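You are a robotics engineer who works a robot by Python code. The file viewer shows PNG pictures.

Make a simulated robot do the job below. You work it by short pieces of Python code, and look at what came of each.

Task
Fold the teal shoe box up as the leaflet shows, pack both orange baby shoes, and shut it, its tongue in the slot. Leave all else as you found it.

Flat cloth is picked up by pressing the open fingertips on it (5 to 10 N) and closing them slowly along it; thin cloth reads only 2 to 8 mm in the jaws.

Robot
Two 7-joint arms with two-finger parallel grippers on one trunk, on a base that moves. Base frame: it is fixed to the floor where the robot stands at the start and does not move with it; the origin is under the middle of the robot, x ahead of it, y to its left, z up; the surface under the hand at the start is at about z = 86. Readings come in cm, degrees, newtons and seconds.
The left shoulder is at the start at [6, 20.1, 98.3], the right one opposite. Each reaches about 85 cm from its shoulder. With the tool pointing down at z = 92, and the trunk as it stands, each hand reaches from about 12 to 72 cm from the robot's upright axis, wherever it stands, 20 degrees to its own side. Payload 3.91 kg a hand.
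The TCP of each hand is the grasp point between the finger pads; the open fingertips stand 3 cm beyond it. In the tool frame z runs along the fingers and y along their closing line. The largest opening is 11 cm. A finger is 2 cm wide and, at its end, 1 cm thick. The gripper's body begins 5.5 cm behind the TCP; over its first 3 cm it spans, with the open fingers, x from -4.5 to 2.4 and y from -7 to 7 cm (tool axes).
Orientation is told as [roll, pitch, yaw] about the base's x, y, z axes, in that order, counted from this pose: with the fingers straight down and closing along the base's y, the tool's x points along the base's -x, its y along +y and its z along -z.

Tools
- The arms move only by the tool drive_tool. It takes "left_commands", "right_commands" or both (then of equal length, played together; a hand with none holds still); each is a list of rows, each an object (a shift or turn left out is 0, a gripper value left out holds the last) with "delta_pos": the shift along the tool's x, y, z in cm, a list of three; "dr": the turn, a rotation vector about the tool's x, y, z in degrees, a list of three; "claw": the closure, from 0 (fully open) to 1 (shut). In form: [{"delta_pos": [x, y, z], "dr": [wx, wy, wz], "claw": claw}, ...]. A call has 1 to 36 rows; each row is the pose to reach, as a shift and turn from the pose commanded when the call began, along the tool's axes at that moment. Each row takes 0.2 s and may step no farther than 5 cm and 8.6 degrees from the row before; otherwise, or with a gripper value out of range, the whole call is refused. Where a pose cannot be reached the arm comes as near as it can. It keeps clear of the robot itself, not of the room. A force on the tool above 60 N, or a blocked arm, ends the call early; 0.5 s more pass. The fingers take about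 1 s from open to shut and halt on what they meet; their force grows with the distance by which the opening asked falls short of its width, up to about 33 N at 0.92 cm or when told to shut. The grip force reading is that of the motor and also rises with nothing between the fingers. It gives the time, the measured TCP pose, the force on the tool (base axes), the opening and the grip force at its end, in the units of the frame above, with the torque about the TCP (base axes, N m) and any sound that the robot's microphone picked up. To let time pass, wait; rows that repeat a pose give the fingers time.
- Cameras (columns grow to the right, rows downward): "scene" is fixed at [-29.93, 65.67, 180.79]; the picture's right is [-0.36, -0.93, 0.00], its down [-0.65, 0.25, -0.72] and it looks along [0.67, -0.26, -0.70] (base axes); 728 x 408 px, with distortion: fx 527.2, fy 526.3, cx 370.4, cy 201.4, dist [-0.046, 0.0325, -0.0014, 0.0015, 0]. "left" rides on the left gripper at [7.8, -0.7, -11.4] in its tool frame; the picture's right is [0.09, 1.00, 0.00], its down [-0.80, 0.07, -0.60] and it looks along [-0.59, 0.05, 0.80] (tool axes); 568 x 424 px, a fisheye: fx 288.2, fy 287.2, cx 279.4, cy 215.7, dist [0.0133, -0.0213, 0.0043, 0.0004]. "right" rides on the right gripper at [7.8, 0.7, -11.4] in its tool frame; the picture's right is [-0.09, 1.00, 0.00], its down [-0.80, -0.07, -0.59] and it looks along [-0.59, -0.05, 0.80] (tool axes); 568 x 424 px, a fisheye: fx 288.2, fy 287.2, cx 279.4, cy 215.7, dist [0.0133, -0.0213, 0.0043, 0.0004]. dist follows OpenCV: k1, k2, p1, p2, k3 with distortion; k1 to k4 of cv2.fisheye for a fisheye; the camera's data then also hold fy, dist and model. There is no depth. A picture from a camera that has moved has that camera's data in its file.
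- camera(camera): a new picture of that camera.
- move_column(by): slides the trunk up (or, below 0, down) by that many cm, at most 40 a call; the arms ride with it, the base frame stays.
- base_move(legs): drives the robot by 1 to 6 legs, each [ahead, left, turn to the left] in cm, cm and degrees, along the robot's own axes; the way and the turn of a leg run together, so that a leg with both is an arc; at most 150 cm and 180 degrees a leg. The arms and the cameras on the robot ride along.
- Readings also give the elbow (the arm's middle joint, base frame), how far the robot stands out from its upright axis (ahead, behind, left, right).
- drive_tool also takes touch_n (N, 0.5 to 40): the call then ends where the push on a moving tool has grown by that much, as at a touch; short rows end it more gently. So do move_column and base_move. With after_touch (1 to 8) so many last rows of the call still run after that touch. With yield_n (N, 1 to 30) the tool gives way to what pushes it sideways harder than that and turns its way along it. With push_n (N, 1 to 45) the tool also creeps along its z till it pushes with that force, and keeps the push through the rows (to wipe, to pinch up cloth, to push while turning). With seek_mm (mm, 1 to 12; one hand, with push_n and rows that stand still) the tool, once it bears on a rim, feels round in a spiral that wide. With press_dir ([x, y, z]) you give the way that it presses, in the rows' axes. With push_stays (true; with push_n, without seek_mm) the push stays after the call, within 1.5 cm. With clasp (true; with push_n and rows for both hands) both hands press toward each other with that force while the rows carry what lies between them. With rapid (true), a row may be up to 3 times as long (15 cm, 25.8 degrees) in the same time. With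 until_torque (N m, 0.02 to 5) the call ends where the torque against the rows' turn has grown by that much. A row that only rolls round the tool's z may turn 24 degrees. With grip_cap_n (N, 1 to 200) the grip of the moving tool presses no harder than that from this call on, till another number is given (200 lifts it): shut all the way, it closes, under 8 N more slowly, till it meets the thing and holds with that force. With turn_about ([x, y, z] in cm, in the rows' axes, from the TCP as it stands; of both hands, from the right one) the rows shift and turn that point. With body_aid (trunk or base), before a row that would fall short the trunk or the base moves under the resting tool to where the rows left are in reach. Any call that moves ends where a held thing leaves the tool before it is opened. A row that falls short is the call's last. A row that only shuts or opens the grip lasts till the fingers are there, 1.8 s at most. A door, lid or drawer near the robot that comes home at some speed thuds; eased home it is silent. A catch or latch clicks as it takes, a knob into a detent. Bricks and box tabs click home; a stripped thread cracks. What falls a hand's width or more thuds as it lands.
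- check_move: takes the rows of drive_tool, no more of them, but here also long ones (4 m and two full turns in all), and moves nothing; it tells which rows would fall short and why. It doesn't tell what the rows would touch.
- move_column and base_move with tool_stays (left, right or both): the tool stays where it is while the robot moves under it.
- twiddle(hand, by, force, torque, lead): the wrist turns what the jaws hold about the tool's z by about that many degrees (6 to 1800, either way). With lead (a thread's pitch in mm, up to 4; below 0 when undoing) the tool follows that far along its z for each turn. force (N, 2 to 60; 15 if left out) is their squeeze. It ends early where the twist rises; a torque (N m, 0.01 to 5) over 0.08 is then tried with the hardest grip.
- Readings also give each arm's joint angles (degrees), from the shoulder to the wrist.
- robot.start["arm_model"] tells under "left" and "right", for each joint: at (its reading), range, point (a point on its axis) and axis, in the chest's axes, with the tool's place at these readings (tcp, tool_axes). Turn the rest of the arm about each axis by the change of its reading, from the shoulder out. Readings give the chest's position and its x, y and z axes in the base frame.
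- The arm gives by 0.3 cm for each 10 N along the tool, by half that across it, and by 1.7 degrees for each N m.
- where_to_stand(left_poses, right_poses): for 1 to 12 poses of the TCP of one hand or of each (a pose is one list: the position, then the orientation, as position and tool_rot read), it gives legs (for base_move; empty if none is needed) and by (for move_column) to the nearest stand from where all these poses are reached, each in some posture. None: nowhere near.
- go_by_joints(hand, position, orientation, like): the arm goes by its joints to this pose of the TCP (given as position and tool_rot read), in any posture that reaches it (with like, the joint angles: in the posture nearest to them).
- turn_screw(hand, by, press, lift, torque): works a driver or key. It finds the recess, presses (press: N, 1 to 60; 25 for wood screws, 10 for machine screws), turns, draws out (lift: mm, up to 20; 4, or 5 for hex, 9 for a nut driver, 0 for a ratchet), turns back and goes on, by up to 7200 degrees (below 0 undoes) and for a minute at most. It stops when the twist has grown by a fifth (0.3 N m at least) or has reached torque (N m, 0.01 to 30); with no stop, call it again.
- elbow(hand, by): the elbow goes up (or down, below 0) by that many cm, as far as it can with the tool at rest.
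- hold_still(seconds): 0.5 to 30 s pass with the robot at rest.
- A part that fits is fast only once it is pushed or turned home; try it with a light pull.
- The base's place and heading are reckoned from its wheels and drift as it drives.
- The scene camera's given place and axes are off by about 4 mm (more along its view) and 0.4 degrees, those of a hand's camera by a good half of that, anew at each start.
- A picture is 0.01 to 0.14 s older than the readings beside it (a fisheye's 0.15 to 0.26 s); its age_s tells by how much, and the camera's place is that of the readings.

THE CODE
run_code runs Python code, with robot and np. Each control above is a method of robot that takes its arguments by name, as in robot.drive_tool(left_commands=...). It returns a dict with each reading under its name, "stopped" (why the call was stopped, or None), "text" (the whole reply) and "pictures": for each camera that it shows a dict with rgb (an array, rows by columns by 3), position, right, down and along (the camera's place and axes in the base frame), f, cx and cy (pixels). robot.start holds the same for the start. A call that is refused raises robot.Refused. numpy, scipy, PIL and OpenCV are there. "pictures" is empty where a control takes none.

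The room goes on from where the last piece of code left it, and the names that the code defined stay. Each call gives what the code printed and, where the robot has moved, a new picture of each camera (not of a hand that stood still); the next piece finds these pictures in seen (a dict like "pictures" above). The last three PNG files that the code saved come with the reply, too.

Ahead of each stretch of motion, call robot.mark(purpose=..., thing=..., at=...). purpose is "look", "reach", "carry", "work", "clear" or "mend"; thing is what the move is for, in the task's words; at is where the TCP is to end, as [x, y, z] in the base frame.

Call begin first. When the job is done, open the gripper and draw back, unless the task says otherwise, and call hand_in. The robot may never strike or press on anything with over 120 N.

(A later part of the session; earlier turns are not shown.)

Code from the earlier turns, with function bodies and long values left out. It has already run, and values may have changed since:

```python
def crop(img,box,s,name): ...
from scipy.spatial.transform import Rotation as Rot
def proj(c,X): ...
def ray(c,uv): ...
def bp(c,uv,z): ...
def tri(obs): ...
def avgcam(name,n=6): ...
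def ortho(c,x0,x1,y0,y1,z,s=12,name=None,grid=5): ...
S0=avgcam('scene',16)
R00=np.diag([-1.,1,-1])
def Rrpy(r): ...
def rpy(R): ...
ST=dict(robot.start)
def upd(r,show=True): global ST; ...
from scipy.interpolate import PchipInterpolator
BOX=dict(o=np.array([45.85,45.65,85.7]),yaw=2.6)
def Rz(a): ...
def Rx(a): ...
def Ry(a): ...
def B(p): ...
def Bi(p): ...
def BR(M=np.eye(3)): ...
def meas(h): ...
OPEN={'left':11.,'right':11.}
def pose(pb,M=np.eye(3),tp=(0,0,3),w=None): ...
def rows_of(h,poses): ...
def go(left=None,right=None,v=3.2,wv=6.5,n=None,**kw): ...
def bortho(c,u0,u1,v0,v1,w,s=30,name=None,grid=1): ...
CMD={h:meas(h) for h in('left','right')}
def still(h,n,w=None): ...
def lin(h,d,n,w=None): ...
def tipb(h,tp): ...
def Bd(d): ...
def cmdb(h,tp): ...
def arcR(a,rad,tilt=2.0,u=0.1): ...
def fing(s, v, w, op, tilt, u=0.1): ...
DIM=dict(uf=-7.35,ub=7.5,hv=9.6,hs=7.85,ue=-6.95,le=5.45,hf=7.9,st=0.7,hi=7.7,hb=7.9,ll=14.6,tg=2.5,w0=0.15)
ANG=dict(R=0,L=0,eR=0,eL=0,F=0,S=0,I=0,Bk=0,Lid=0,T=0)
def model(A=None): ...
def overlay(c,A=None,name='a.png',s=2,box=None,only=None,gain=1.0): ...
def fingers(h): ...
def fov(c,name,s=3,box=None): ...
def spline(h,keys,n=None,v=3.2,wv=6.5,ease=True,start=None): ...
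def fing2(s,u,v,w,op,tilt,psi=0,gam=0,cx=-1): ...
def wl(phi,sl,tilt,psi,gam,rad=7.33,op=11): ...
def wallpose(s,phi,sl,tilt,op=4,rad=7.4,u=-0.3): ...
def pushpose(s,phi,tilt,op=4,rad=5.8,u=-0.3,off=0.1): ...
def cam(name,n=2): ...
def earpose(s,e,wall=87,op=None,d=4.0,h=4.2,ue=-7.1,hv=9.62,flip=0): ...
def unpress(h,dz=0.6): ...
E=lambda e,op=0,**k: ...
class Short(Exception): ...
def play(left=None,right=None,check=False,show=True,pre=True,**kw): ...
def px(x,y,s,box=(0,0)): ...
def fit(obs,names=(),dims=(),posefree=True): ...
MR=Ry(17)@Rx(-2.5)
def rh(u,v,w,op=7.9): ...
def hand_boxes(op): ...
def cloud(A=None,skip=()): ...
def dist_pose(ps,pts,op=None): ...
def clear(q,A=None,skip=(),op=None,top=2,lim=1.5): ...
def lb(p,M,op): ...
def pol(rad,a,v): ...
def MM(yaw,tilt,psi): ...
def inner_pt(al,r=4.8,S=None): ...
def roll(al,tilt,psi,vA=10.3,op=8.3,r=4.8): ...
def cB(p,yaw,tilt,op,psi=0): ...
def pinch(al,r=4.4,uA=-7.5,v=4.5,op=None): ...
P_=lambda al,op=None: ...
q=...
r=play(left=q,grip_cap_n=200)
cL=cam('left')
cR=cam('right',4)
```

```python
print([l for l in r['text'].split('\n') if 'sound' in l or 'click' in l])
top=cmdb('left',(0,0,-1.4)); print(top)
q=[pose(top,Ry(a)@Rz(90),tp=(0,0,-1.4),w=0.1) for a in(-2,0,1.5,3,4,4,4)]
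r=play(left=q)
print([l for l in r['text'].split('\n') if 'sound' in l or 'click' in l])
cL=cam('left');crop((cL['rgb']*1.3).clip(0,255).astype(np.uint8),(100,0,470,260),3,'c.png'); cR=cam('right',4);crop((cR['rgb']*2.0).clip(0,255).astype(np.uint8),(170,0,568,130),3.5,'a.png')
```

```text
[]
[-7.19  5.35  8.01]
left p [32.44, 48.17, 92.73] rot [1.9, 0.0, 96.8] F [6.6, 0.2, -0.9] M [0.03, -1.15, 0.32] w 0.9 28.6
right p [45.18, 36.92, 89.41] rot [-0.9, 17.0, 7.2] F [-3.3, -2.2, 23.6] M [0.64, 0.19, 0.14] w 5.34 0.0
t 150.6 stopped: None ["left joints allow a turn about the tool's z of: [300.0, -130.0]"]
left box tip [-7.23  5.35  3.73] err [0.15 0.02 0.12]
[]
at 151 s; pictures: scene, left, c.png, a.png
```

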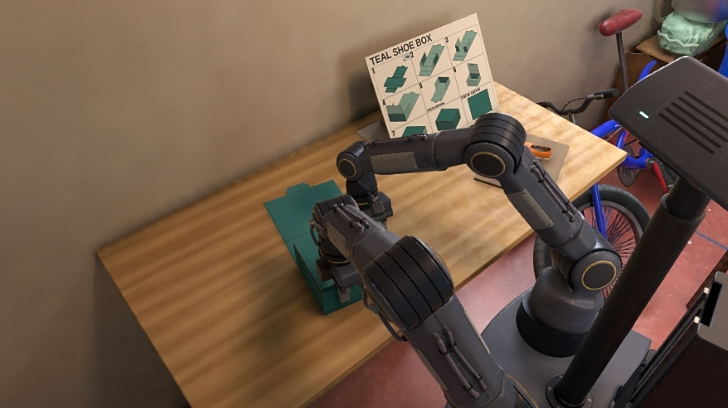

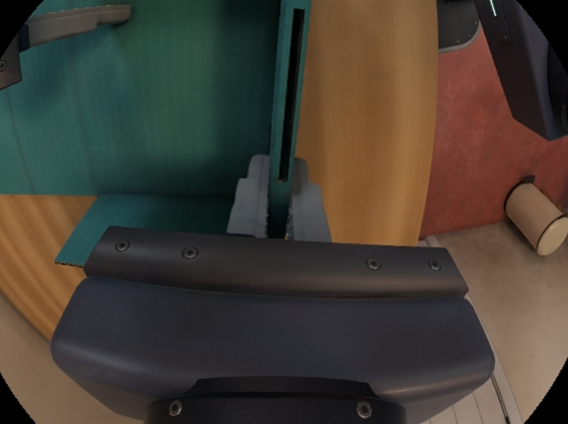

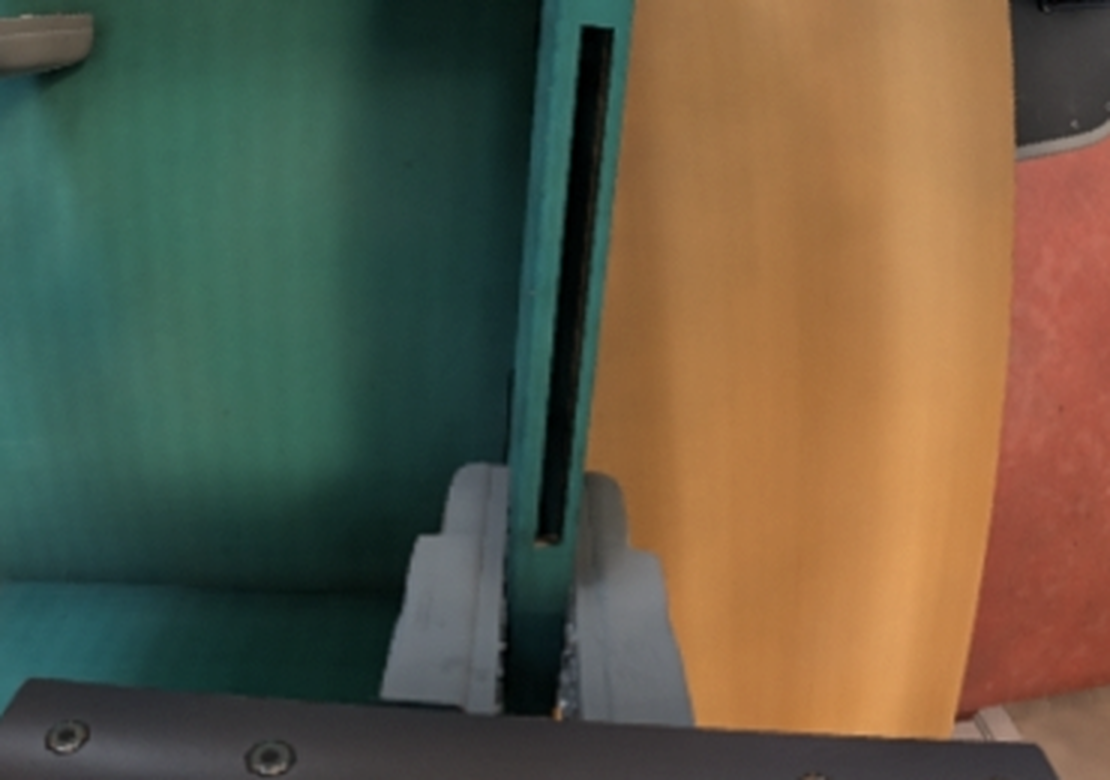

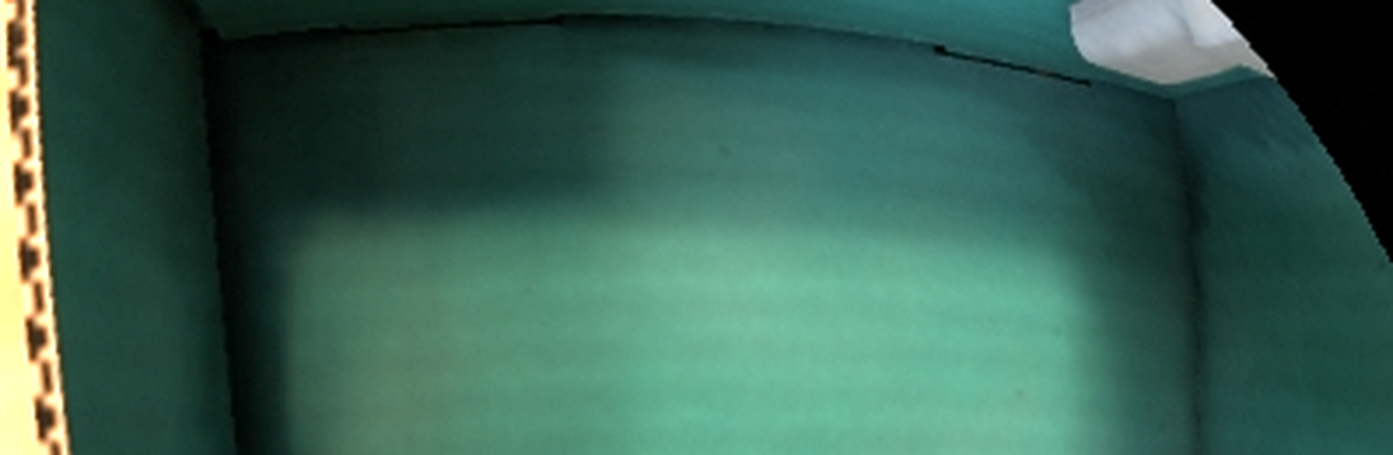

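```python
q=[pose((-7.22,5.35,w),Ry(3)@Rz(90),w=0.1) for w in(3.65,3.6,3.45,3.25,3.05,2.85,2.7,2.7)]
r=play(left=q,grip_cap_n=8)
print(r['text'])
cL=cam('left');crop((cL['rgb']*1.3).clip(0,255).astype(np.uint8),(100,0,470,260),3,'c.png'); cR=cam('right',4);crop((cR['rgb']*2.0).clip(0,255).astype(np.uint8),(170,0,568,130),3.5,'a.png')
```

```text
left p [32.46, 48.11, 92.05] rot [2.4, -0.3, 96.5] F [-3.2, -1.1, 8.5] M [0.06, -0.34, 0.01] w 1.07 8.3
right p [45.1, 37.06, 89.42] rot [-0.9, 16.9, 7.0] F [-3.1, -1.4, 22.1] M [0.63, 0.14, 0.08] w 5.34 0.1
t 152.4 stopped: None ["left joints allow a turn about the tool's z of: [300.0, -130.0]"]
left box tip [-7.24  5.31  3.05] err [-0.05 -0.07  0.35]
time_s: 152.4
left_position: [32.46, 48.11, 92.05]
left_tool_rot: [2.4, -0.3, 96.5]
left_wrist_force: [-3.2, -1.1, 8.5]
left_moment: [0.06, -0.34, 0.01]
left_grip_width: 1.07
left_grip_force: 8.3
left_joint angles: [-18.3, 29.0, 0.8, 99.0, -22.4, 63.1, 94.6]
left_elbow: [6.05, 47.16, 127.73]
right_position: [45.1, 37.06, 89.42]
right_tool_rot: [-0.9, 16.9, 7.0]
right_wrist_force: [-3.1, -1.4, 22.1]
right_still pressing with: 24
right_moment: [0.63, 0.14, 0.08]
right_grip_width: 5.34
right_grip_force: 0.1
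right_joint angles: [-40.1, 52.8, -37.8, 76.9, 20.0, 77.1, 31.2]
right_elbow: [30.29, 19.54, 123.66]
left joints allow a turn about the tool's z of: [300.0, -130.0]
trunk travel left (down, up): [-42.7, 16.3]
robot x, y, heading: [1.96, 14.02, 33.1]
stands out: [58.8, 28.7, 32.2, 29.8]
chest position: [2.18, 14.1, 98.31]
chest axes: [[0.8346, 0.5508, 0.0001], [-0.5508, 0.8346, -0.0005], [-0.0004, 0.0003, 1.0]]
at 152 s; pictures: scene, left, c.png, a.png
```

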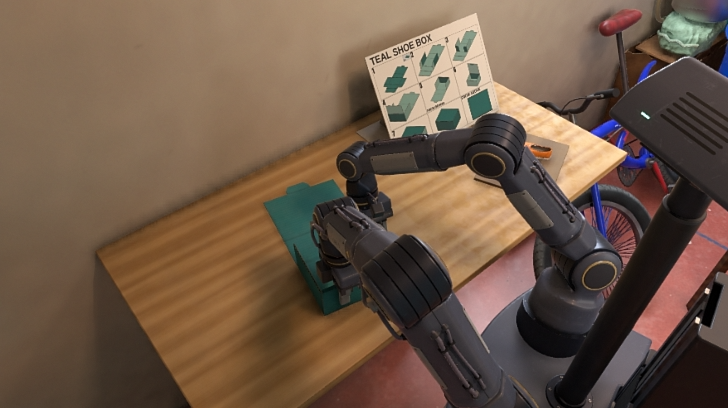

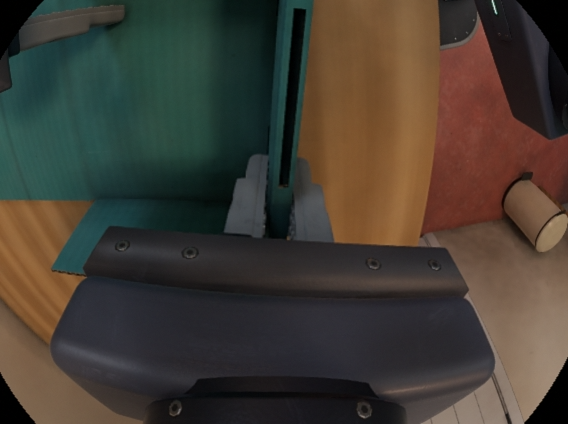

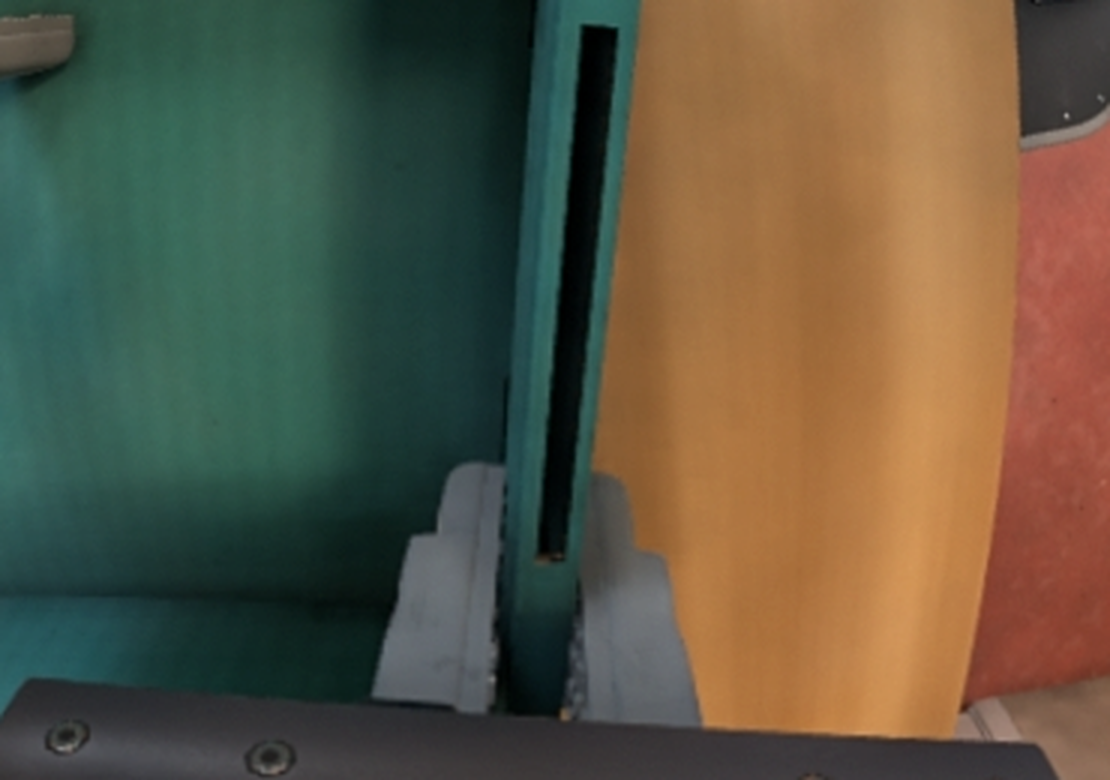

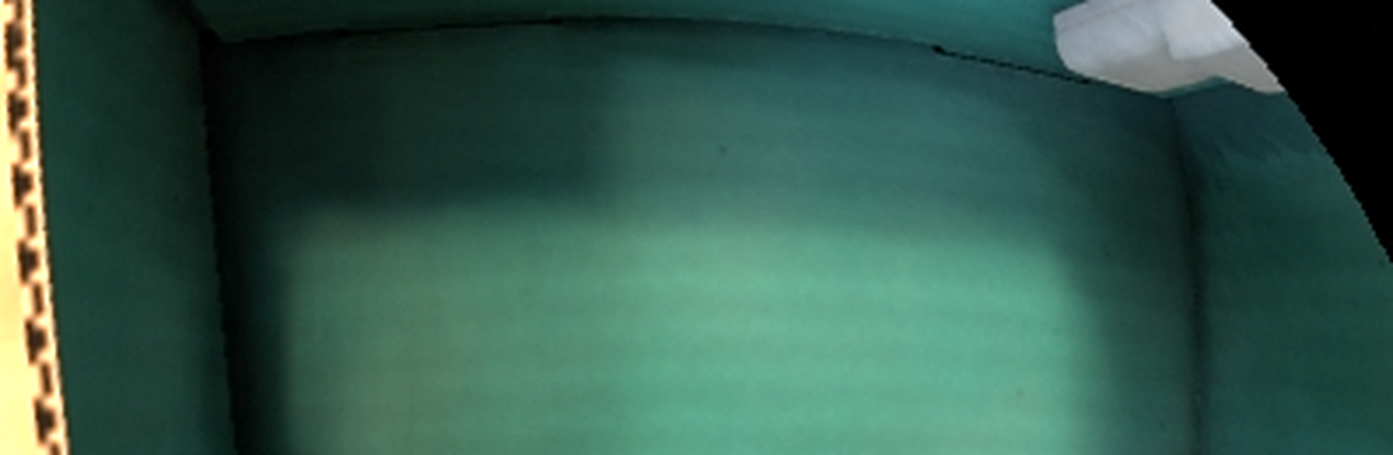

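```python
q=[pose((u,5.35,3.05),Ry(a)@Rz(90),w=o) for u,a,o in((-7.15,2,1.2),(-7.05,1,1.7),(-7,0,2.2),(-7,0,2.6),(-7,0,2.6),(-7,0,2.6),(-7,0,2.6))]
robot.mark(purpose='clear',thing='teal shoe box: front wall',at=q[-1][0].tolist())
r=play(left=q)
cL=cam('left');crop((cL['rgb']*1.3).clip(0,255).astype(np.uint8),(100,0,470,260),3,'c.png'); cR=cam('right',4);crop((cR['rgb']*2.0).clip(0,255).astype(np.uint8),(170,0,568,130),3.5,'a.png')
```

```text
left p [32.52, 48.04, 91.94] rot [0.3, -0.2, 96.3] F [-0.3, 0.4, 0.0] M [0.03, -0.04, 0.0] w 2.56 0.1
right p [45.11, 37.06, 89.42] rot [-0.9, 17.0, 7.0] F [-3.8, -1.3, 23.6] M [0.61, 0.14, 0.11] w 5.34 0.1
t 154.1 stopped: None ["left joints allow a turn about the tool's z of: [300.0, -130.0]"]
left box tip [-7.08  5.22  2.94] err [-0.05 -0.14 -0.11]
at 154 s; pictures: scene, left, c.png, a.png
```

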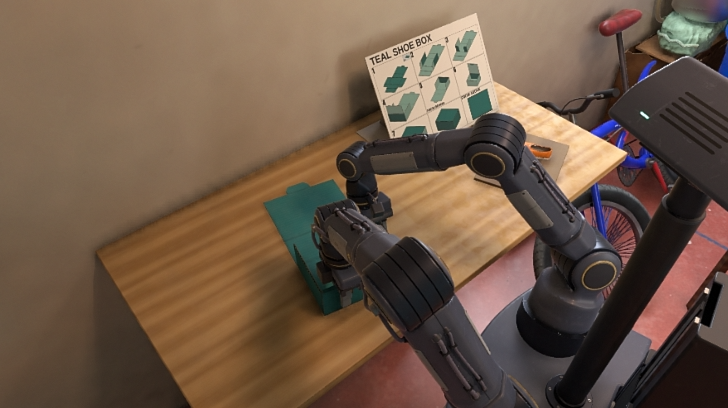

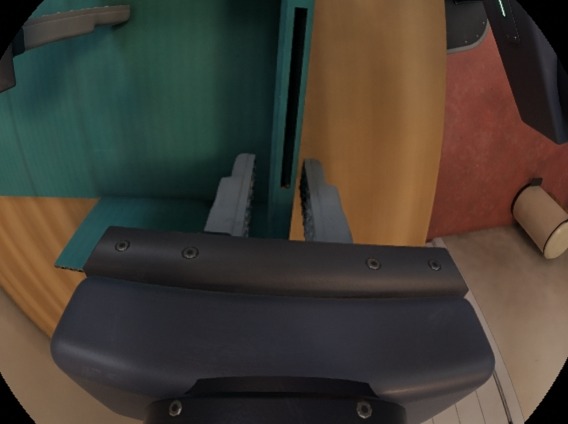

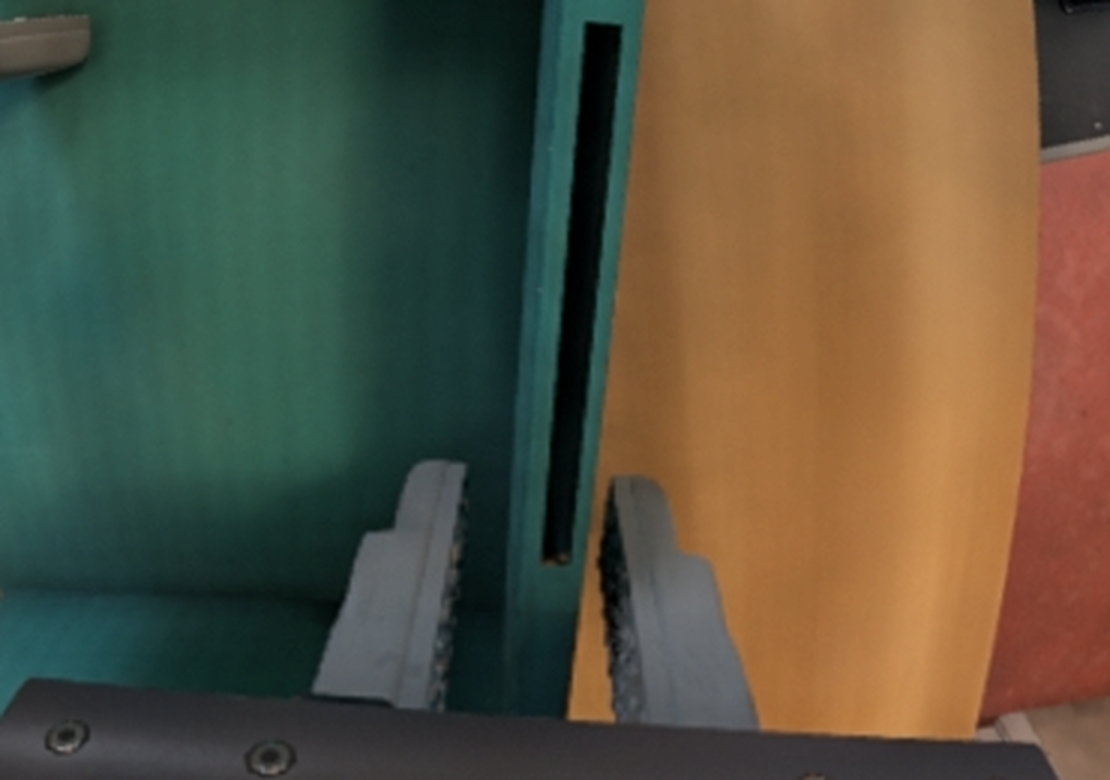

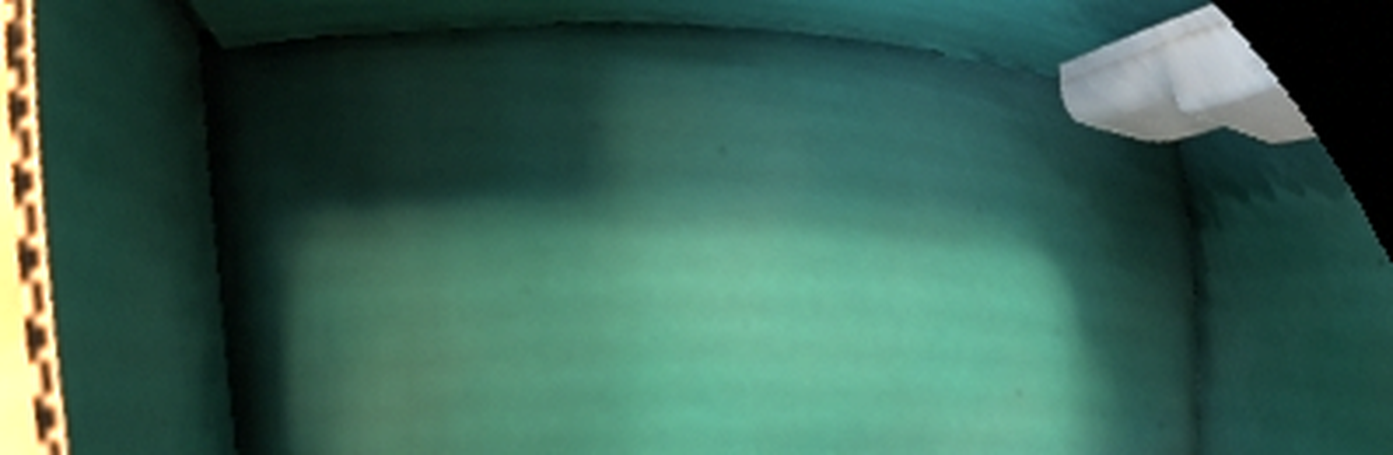

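```python
print([l for l in r['text'].split('\n') if 'sound' in l or 'click' in l])
LB=bp(S0,[(398.5,164),(498.3,110.8)],86.5); print(LB)
t=(LB[1]-LB[0]);t/=np.linalg.norm(t); d=ray(S0,(364.2,56.7))[0]; LT=S0['position']+d*((LB[0]-S0['position'])@t)/(d@t); print(LT, bp(S0,[(356,132)],86.5))
a,b=np.meshgrid(np.linspace(0,1,60),np.linspace(0,1,50)); LEAF=LB[0]+a.ravel()[:,None]*(LB[1]-LB[0])+b.ravel()[:,None]*(LT-LB[0])
def lidpose(beta,lam,rho=12.0,v=-5.6,op=None,tilt=0,n=0):
    th=np.radians(beta+lam); be=np.radians(beta)
    d=np.array([np.cos(th),0,np.sin(th)]); y=np.array([np.sin(th),0,-np.cos(th)])
    p=np.array([DIM['ub'],v,0.14])+DIM['hb']*np.array([np.cos(be),0,np.sin(be)])+rho*d-n*y
    Rb=np.c_[d,y,[0,1,0]]; T=Ry(-tilt); pv=np.array([-7.45,0,0])
    return pose(pv+T@(p-pv),T@Rb@R00,w=op)
o_old=BOX['o'].copy()
up=[rh(3.4,-5,10,6.5)]
BOX['o']=o_old+[-6,7,0]
seq=[lidpose(-2,-1,v=-13,tilt=18),lidpose(-2,-1,tilt=18),lidpose(24,25),lidpose(12,90),lidpose(3,128),lidpose(45,80),lidpose(90,20),lidpose(85,80),lidpose(90,90)]
lp=pose((-7.05,5.3,3),Rz(90))
for s_ in seq: print(s_[0],rpy(s_[1]),dist_pose(s_,{'leaf':LEAF},3)[:1],dist_pose(s_,{'t':cloud()['table']},3)[:1])
print(robot.where_to_stand(right_poses=[[*s_[0],*rpy(s_[1])] for s_ in seq])['text'])
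mid=pose((10,-18,16),Rx(45)@Rz(-80))
rs=[(a,b,None) for a,b,_ in up+[mid]+seq]
play(left=[lp]*len(rs),right=rs,check=True)
BOX['o']=o_old.copy()
```

```text
[]
[[ 71.32  18.69  86.5 ]
 [ 83.83 -20.44  86.5 ]]
[ 85.61  23.26 112.8 ] [[89.3  24.69 86.5 ]]
[61.95 37.68 96.13] [ -90.     15.   -173.58] [(3.13, 'cam', 'leaf')] [(2.2, 'body', 't')]
[61.12 45.03 96.13] [ -90.     15.   -173.58] [(3.99, 'wrist', 'leaf')] [(2.2, 'body', 't')]
[57.82 44.66 98.45] [ -90.     49.   -173.58] [(9.09, 'wrist', 'leaf')] [(4.46, 'body', 't')]
[48.03 43.56 99.54] [90.   78.    6.42] [] [(7.61, 'wrist', 't')]
[42.85 42.98 95.62] [90.   49.    6.42] [] [(1.63, 'body', 't')]
[ 41.52  42.83 101.63] [90.   55.    6.42] [] [(7.93, 'body', 't')]
[ 38.66  42.51 105.42] [90.   70.    6.42] [] [(12.79, 'body', 't')]
[31.91 41.75 97.22] [90.   15.    6.42] [] [(3.29, 'body', 't')]
[30.81 41.62 94.14] [90.    0.    6.42] [] [(1.14, 'body', 't')]
legs: []
by: 0.0
every row is in reach
at 154 s; pictures: scene
```

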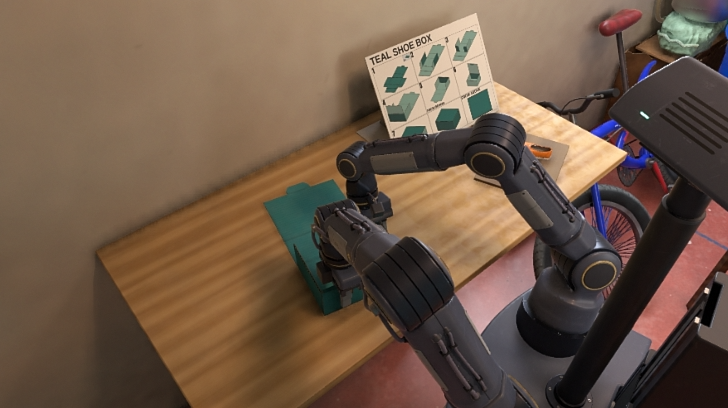

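```python
CMD['left']=meas('left')
robot.mark(purpose='reach',thing='teal shoe box: front wall',at=CMD['left'][0].tolist())
q=[pose((-7.06,5.25,3.0),Rz(90),w=o) for o in(1.6,0.8,0.2,0.2,0.2)]
r=play(left=q,grip_cap_n=16)
p,R=meas('right'); CMD['right']=(p-[0,0,1.0],BR(MR))
k=[rh(3.5,-4.4,2.5,6.2),rh(3.5,-4.6,7,6.5),rh(3.6,-5.5,10.6,6.5),pose((4,-14,13),Ry(10)@Rz(-18)@Rx(3),w=6)]
robot.mark(purpose='clear',thing='teal shoe box',at=k[-1][0].tolist())
qr=spline('right',k); clear(qr,lim=0.6)
r=play(right=qr+[qr[-1]])
overlay(cam('right'),None,'a.png',2,gain=1.2)
```

```text
left p [32.34, 48.21, 92.09] rot [0.0, 0.1, 96.8] F [-1.9, 1.4, -0.2] M [-0.06, 0.03, 0.05] w 0.89 21.7
right p [45.13, 37.07, 89.42] rot [-0.9, 16.9, 6.9] F [-2.8, -2.5, 22.6] M [0.63, 0.2, 0.08] w 5.34 0.1
t 155.8 stopped: None ["left joints allow a turn about the tool's z of: [300.0, -130.0]", 'heard: click, click']
left box tip [-7.22  5.4   3.09] err [-0.18  0.13  0.09]
0 [(-0.03, 'f+', 'floor'), (0.17, 'f-u', 'R')]
left p [32.52, 48.16, 92.2] rot [-0.1, 0.1, 96.6] F [-0.3, -0.7, 1.2] M [-0.03, -0.06, 0.0] w 0.88 21.5
right p [46.21, 30.0, 102.02] rot [-0.1, 9.3, -12.1] F [0.1, 0.5, 0.9] M [-0.02, -0.04, 0.02] w 6.17 0.0
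t 158.4 stopped: None ["right joints allow a turn about the tool's z of: [160.0, -240.0]"]
right box tip [  4.06 -14.1   13.06] err [ 0.06 -0.09  0.06]
at 158 s; pictures: scene, right, left, a.png
```

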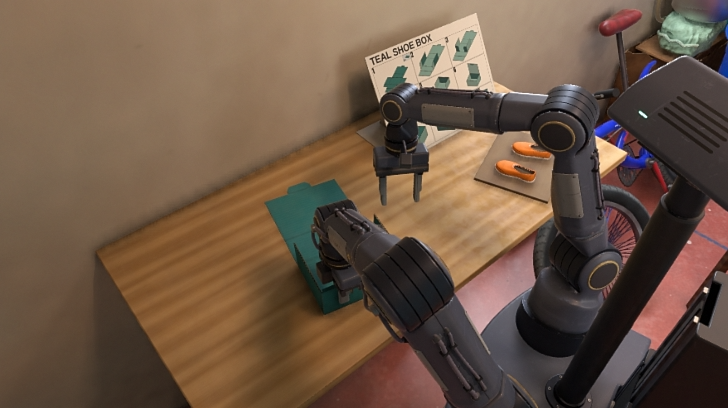

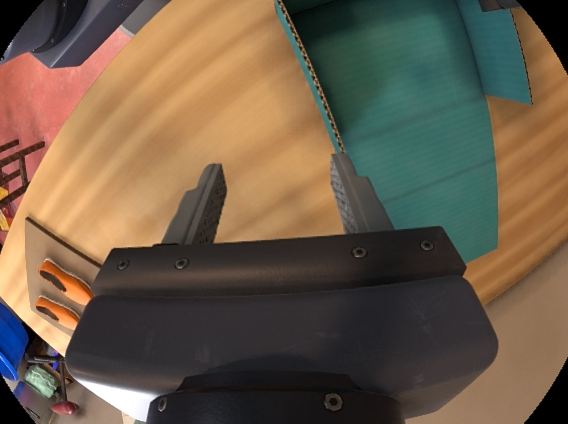

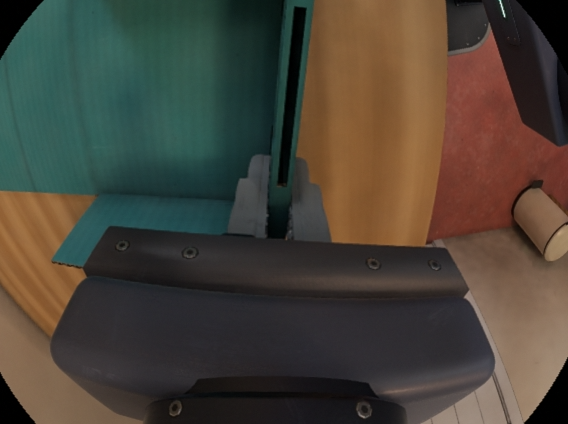

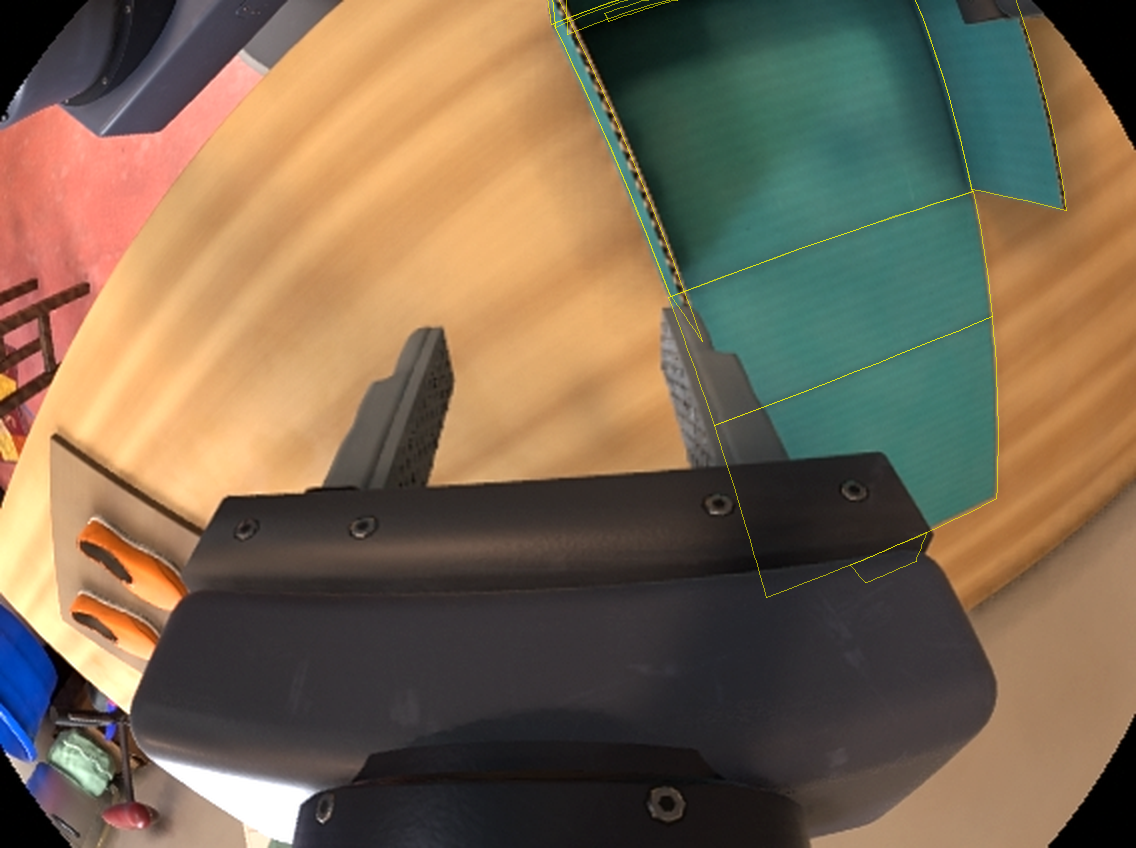

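```python
CMD['left']=meas('left'); CMD['right']=meas('right')
gp=Bi(CMD['left'][0]); gR=Rz(BOX['yaw']).T@CMD['left'][1]
def traypose(tilt,lift=0,shift=(0,0,0)):
    T=Ry(-tilt); pv=np.array([-7.45,0,0]); return (B(pv+T@(gp-pv))+[0,0,lift]+np.array(shift),Rz(BOX['yaw'])@T@gR,None)
SH=np.array([-7,10,0.]); BOX['o']=o_old+SH
kl=[traypose(5,0.5,-0.85*SH),traypose(13,0.7,-0.4*SH),traypose(18,0.4)]
g=lidpose(-2,-1,v=-12,tilt=18,op=5); g=(g[0]+[0,0,0.4],g[1],5)
kr=[pose((17,-21,16),Rx(25)@Rz(-65),w=5),pose((22,-17,15.5),Rx(58)@Rz(-118),w=5),g]
def chain(h,keys,n=None,v=3.2,wv=7.2):
    "like spline, for large turns"
    from scipy.spatial.transform import RotationSpline
    ps=[CMD[h][0]]+[k[0] for k in keys]; Rs=[CMD[h][1]]+[k[1] for k in keys]; ws=[OPEN[h]]
    for k in keys: ws.append(ws[-1] if k[2] is None else k[2])
    seg=[max(np.linalg.norm(ps[i+1]-ps[i])/v,np.degrees(Rot.from_matrix(Rs[i].T@Rs[i+1]).magnitude())/wv,abs(ws[i+1]-ws[i])/2.0,0.3) for i in range(len(keys))]
    t=np.r_[0,np.cumsum(seg)]; f=PchipInterpolator(t,np.c_[ps,ws])
    from scipy.spatial.transform import Slerp
    sl=Slerp(t,Rot.from_matrix(Rs))
    if n is None: n=int(np.ceil(t[-1]))+3
    sp=np.ones(n); sp[0]=0.45; sp[-1]=0.1; sp[-2]=0.4; sp[-3]=0.8
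    s=np.minimum(np.cumsum(sp)/sp.sum(),1)*t[-1]
    return [(q[:3],R,q[3]) for q,R in zip(f(s),sl(s).as_matrix())]
qr=chain('right',kr); ql=[(a,b,None) for a,b,_ in spline('left',kl,14)]; ql+=[ql[-1]]*(len(qr)-14)
print(len(qr),[round(np.linalg.norm(x['dr'])) for x in rows_of('right',qr)])
tb={'leaf':LEAF,'t':cloud()['table']}
print([dist_pose(x,tb)[0] for x in qr[::3]+qr[-1:]])
play(ql,qr,check=True);
```

```text
27 [3, 10, 17, 23, 30, 37, 44, 51, 56, 62, 68, 74, 81, 87, 93, 100, 106, 111, 116, 121, 127, 132, 137, 143, 147, 149, 150]
[(13.11, 'f-', 't'), (14.3, 'f-', 't'), (14.96, 'f-', 't'), (15.26, 'f-', 't'), (14.92, 'f+', 't'), (13.77, 'f+', 't'), (11.24, 'body', 't'), (6.97, 'body', 't'), (3.21, 'body', 't'), (2.6, 'body', 't')]
every row is in reach
at 158 s; pictures: scene
```

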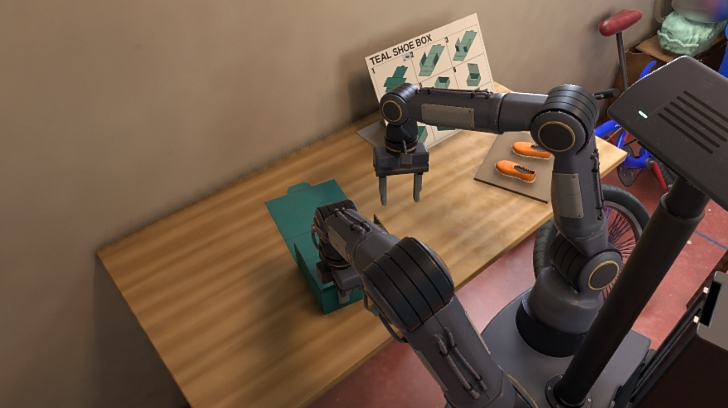

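```python
kr[-1]=(g[0]+[-0.5,0,1.5],g[1],5); qr=chain('right',kr,27)
robot.mark(purpose='reach',thing='teal shoe box: lid edge, tipping the box up to offer it',at=kr[-1][0].tolist())
r=play(ql,qr); print(ST['right_elbow'],ST['right_joint angles'])
TIP=dict(t=18,lift=0.4)
model0=model
def model(A=None):
    m=model0(A); T=Ry(-TIP['t']); pv=np.array([-7.45,0,0])
    return {k:(P-pv)@T.T+pv+[0,0,TIP['lift']] for k,P in m.items()}
ANG.update(Bk=-2,Lid=-1)
cR=cam('right');cL=cam('left');overlay(cR,None,'a.png',2,gain=1.2);overlay(cL,None,'b.png',2,gain=1.2)
```

```text
left p [23.65, 58.02, 92.17] rot [-18.0, 0.4, 96.4] F [0.0, -0.5, -0.7] M [0.0, 0.1, -0.04] w 0.88 20.8
right p [60.36, 41.53, 98.05] rot [-89.9, 15.0, -173.4] F [0.2, -0.3, 0.2] M [-0.02, 0.01, 0.01] w 5.08 0.0
t 164.1 stopped: None ["left joints allow a turn about the tool's z of: [250.0, -110.0]", "right joints allow a turn about the tool's z of: [50.0, -320.0]"]
left box tip [-8.    5.38  3.32] err [ 0.05  0.08 -0.25]
right box tip [ 25.7  -12.09  12.04] err [ 0.03 -0.14  0.02]
[41.41, 12.62, 119.5] [-10.1, 51.6, -29.5, 82.5, 104.6, 78.8, 120.5]
at 164 s; pictures: scene, right, left, a.png, b.png
```

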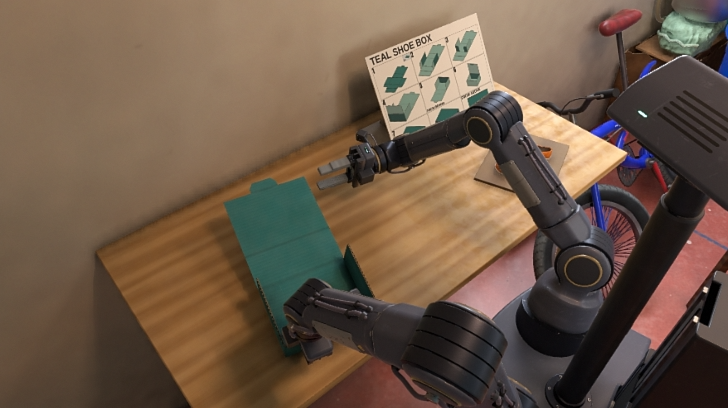

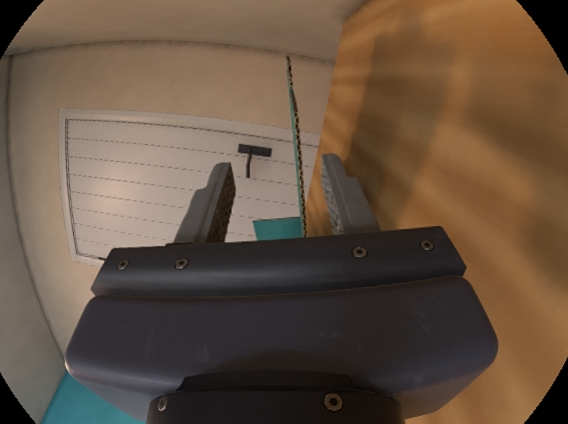

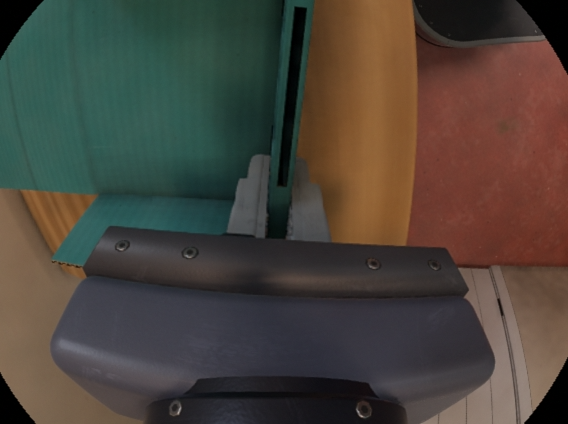

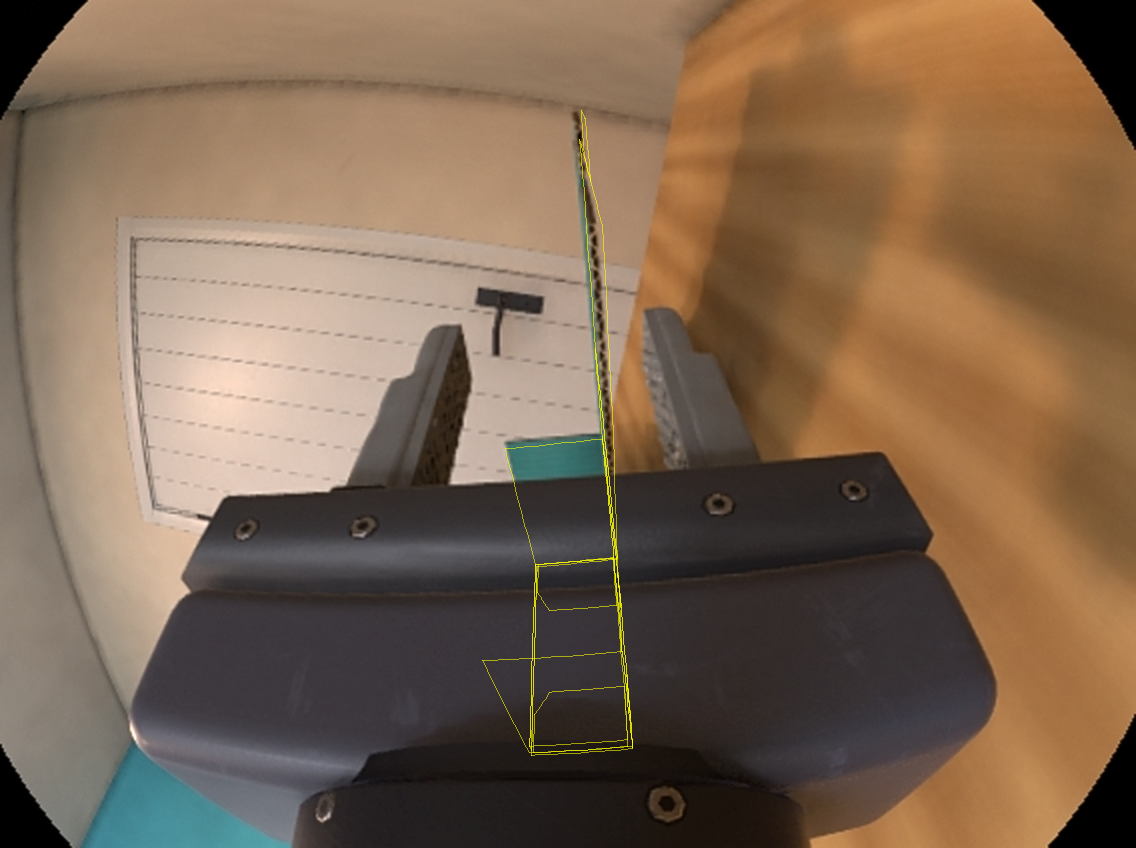

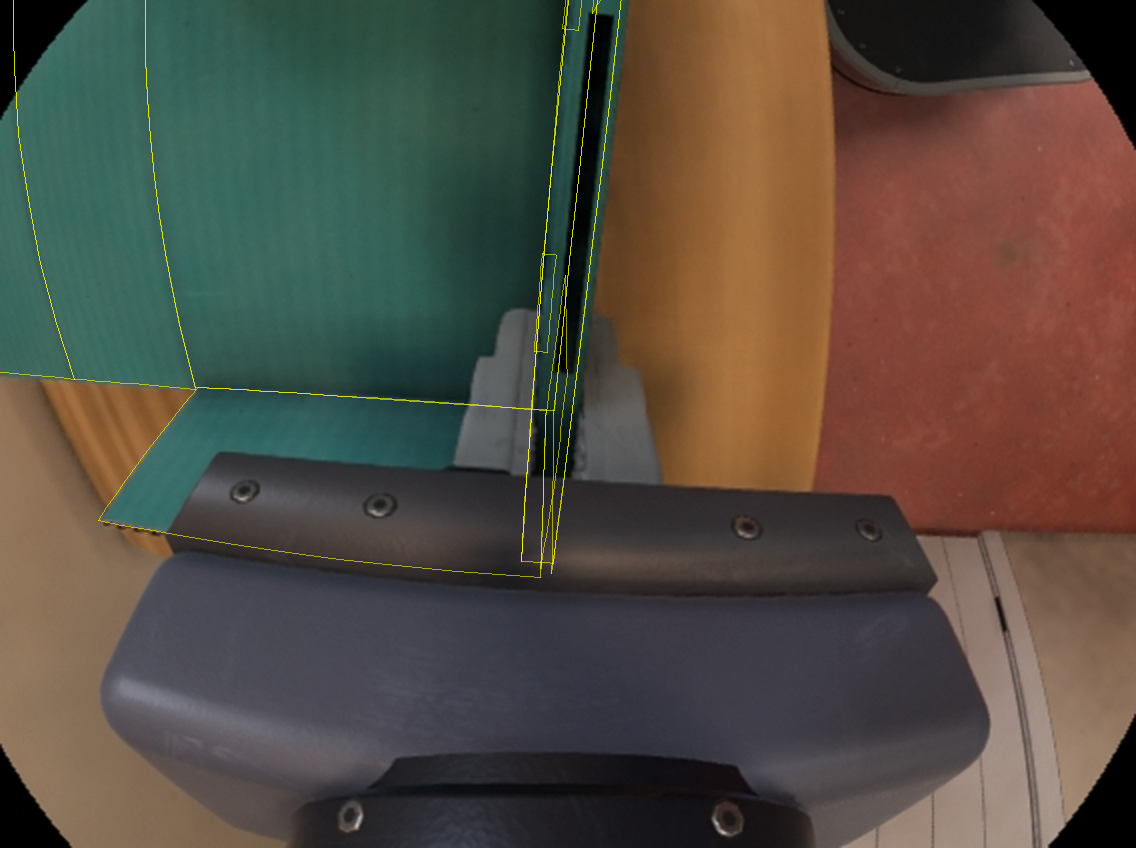

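```python
def up(ps,dz,w=None): return (ps[0]+[0,0,dz],ps[1],ps[2] if w is None else w)
k=[up(lidpose(-2,-1,v=-9,tilt=18,op=4),0.9),up(lidpose(-2,-1,tilt=18,op=2),0.65)]
robot.mark(purpose='reach',thing='teal shoe box: lid edge',at=k[-1][0].tolist())
q=spline('right',k,v=2.2); q+=[up(q[-1],0,o) for o in(1,0,0,0)]
r=play(right=q,grip_cap_n=22)
path=[(17,-0.8,-0.3),(14,3,2),(10.5,8,4.5),(7,12.5,7.5),(3.5,17,11),(1,21,15),(0,23,20),(0,24.5,26),(0,25,33),(0,24,41),(0,23,47),(0,22.5,49)]
ql=[traypose(t,0.15+0.25*t/18) for t,b,l in path]; qr=[up(lidpose(b,l,tilt=t,op=0),0.65*t/18) for t,b,l in path]
robot.mark(purpose='work',thing='teal shoe box: raise the back wall and crease the lid',at=lidpose(3,128)[0].tolist())
r=play(ql,qr)
TIP.update(t=0,lift=0); ANG.update(Bk=22.5,Lid=49)
cR=cam('right');cL=cam('left');overlay(cR,None,'a.png',2,gain=1.2);overlay(cam('scene'),None,'b.png',5,(210,160,430,370))
```

```text
left p [23.67, 58.03, 92.18] rot [-18.2, 0.3, 96.6] F [1.4, -0.4, -0.5] M [0.04, 0.02, 0.02] w 0.88 21.3
right p [60.03, 47.89, 96.48] rot [-89.7, 14.9, -173.3] F [-2.1, -0.4, 0.1] M [0.0, -0.01, 0.0] w 0.22 20.1
t 167.2 stopped: None ["right joints allow a turn about the tool's z of: [50.0, -320.0]"]
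right box tip [26.08 -5.73 10.46] err [-0.09 -0.14 -0.3 ]
left p [25.39, 58.25, 92.08] rot [0.0, 0.1, 96.7] F [-2.0, 1.2, -0.2] M [-0.05, 0.05, 0.09] w 0.88 21.5
right p [52.75, 47.02, 100.65] rot [-89.6, 71.6, -173.0] F [2.4, -1.3, 0.8] M [-0.08, 0.02, 0.03] w 0.23 21.0
t 169.9 stopped: None ["left joints allow a turn about the tool's z of: [280.0, -170.0]", "right joints allow a turn about the tool's z of: [110.0, -270.0]"]
left box tip [-7.17  5.43  3.08] err [-0.13  0.09 -0.27]
right box tip [18.75 -5.78 14.64] err [-0.12 -0.2   0.07]
at 170 s; pictures: scene, right, left, a.png, b.png
```

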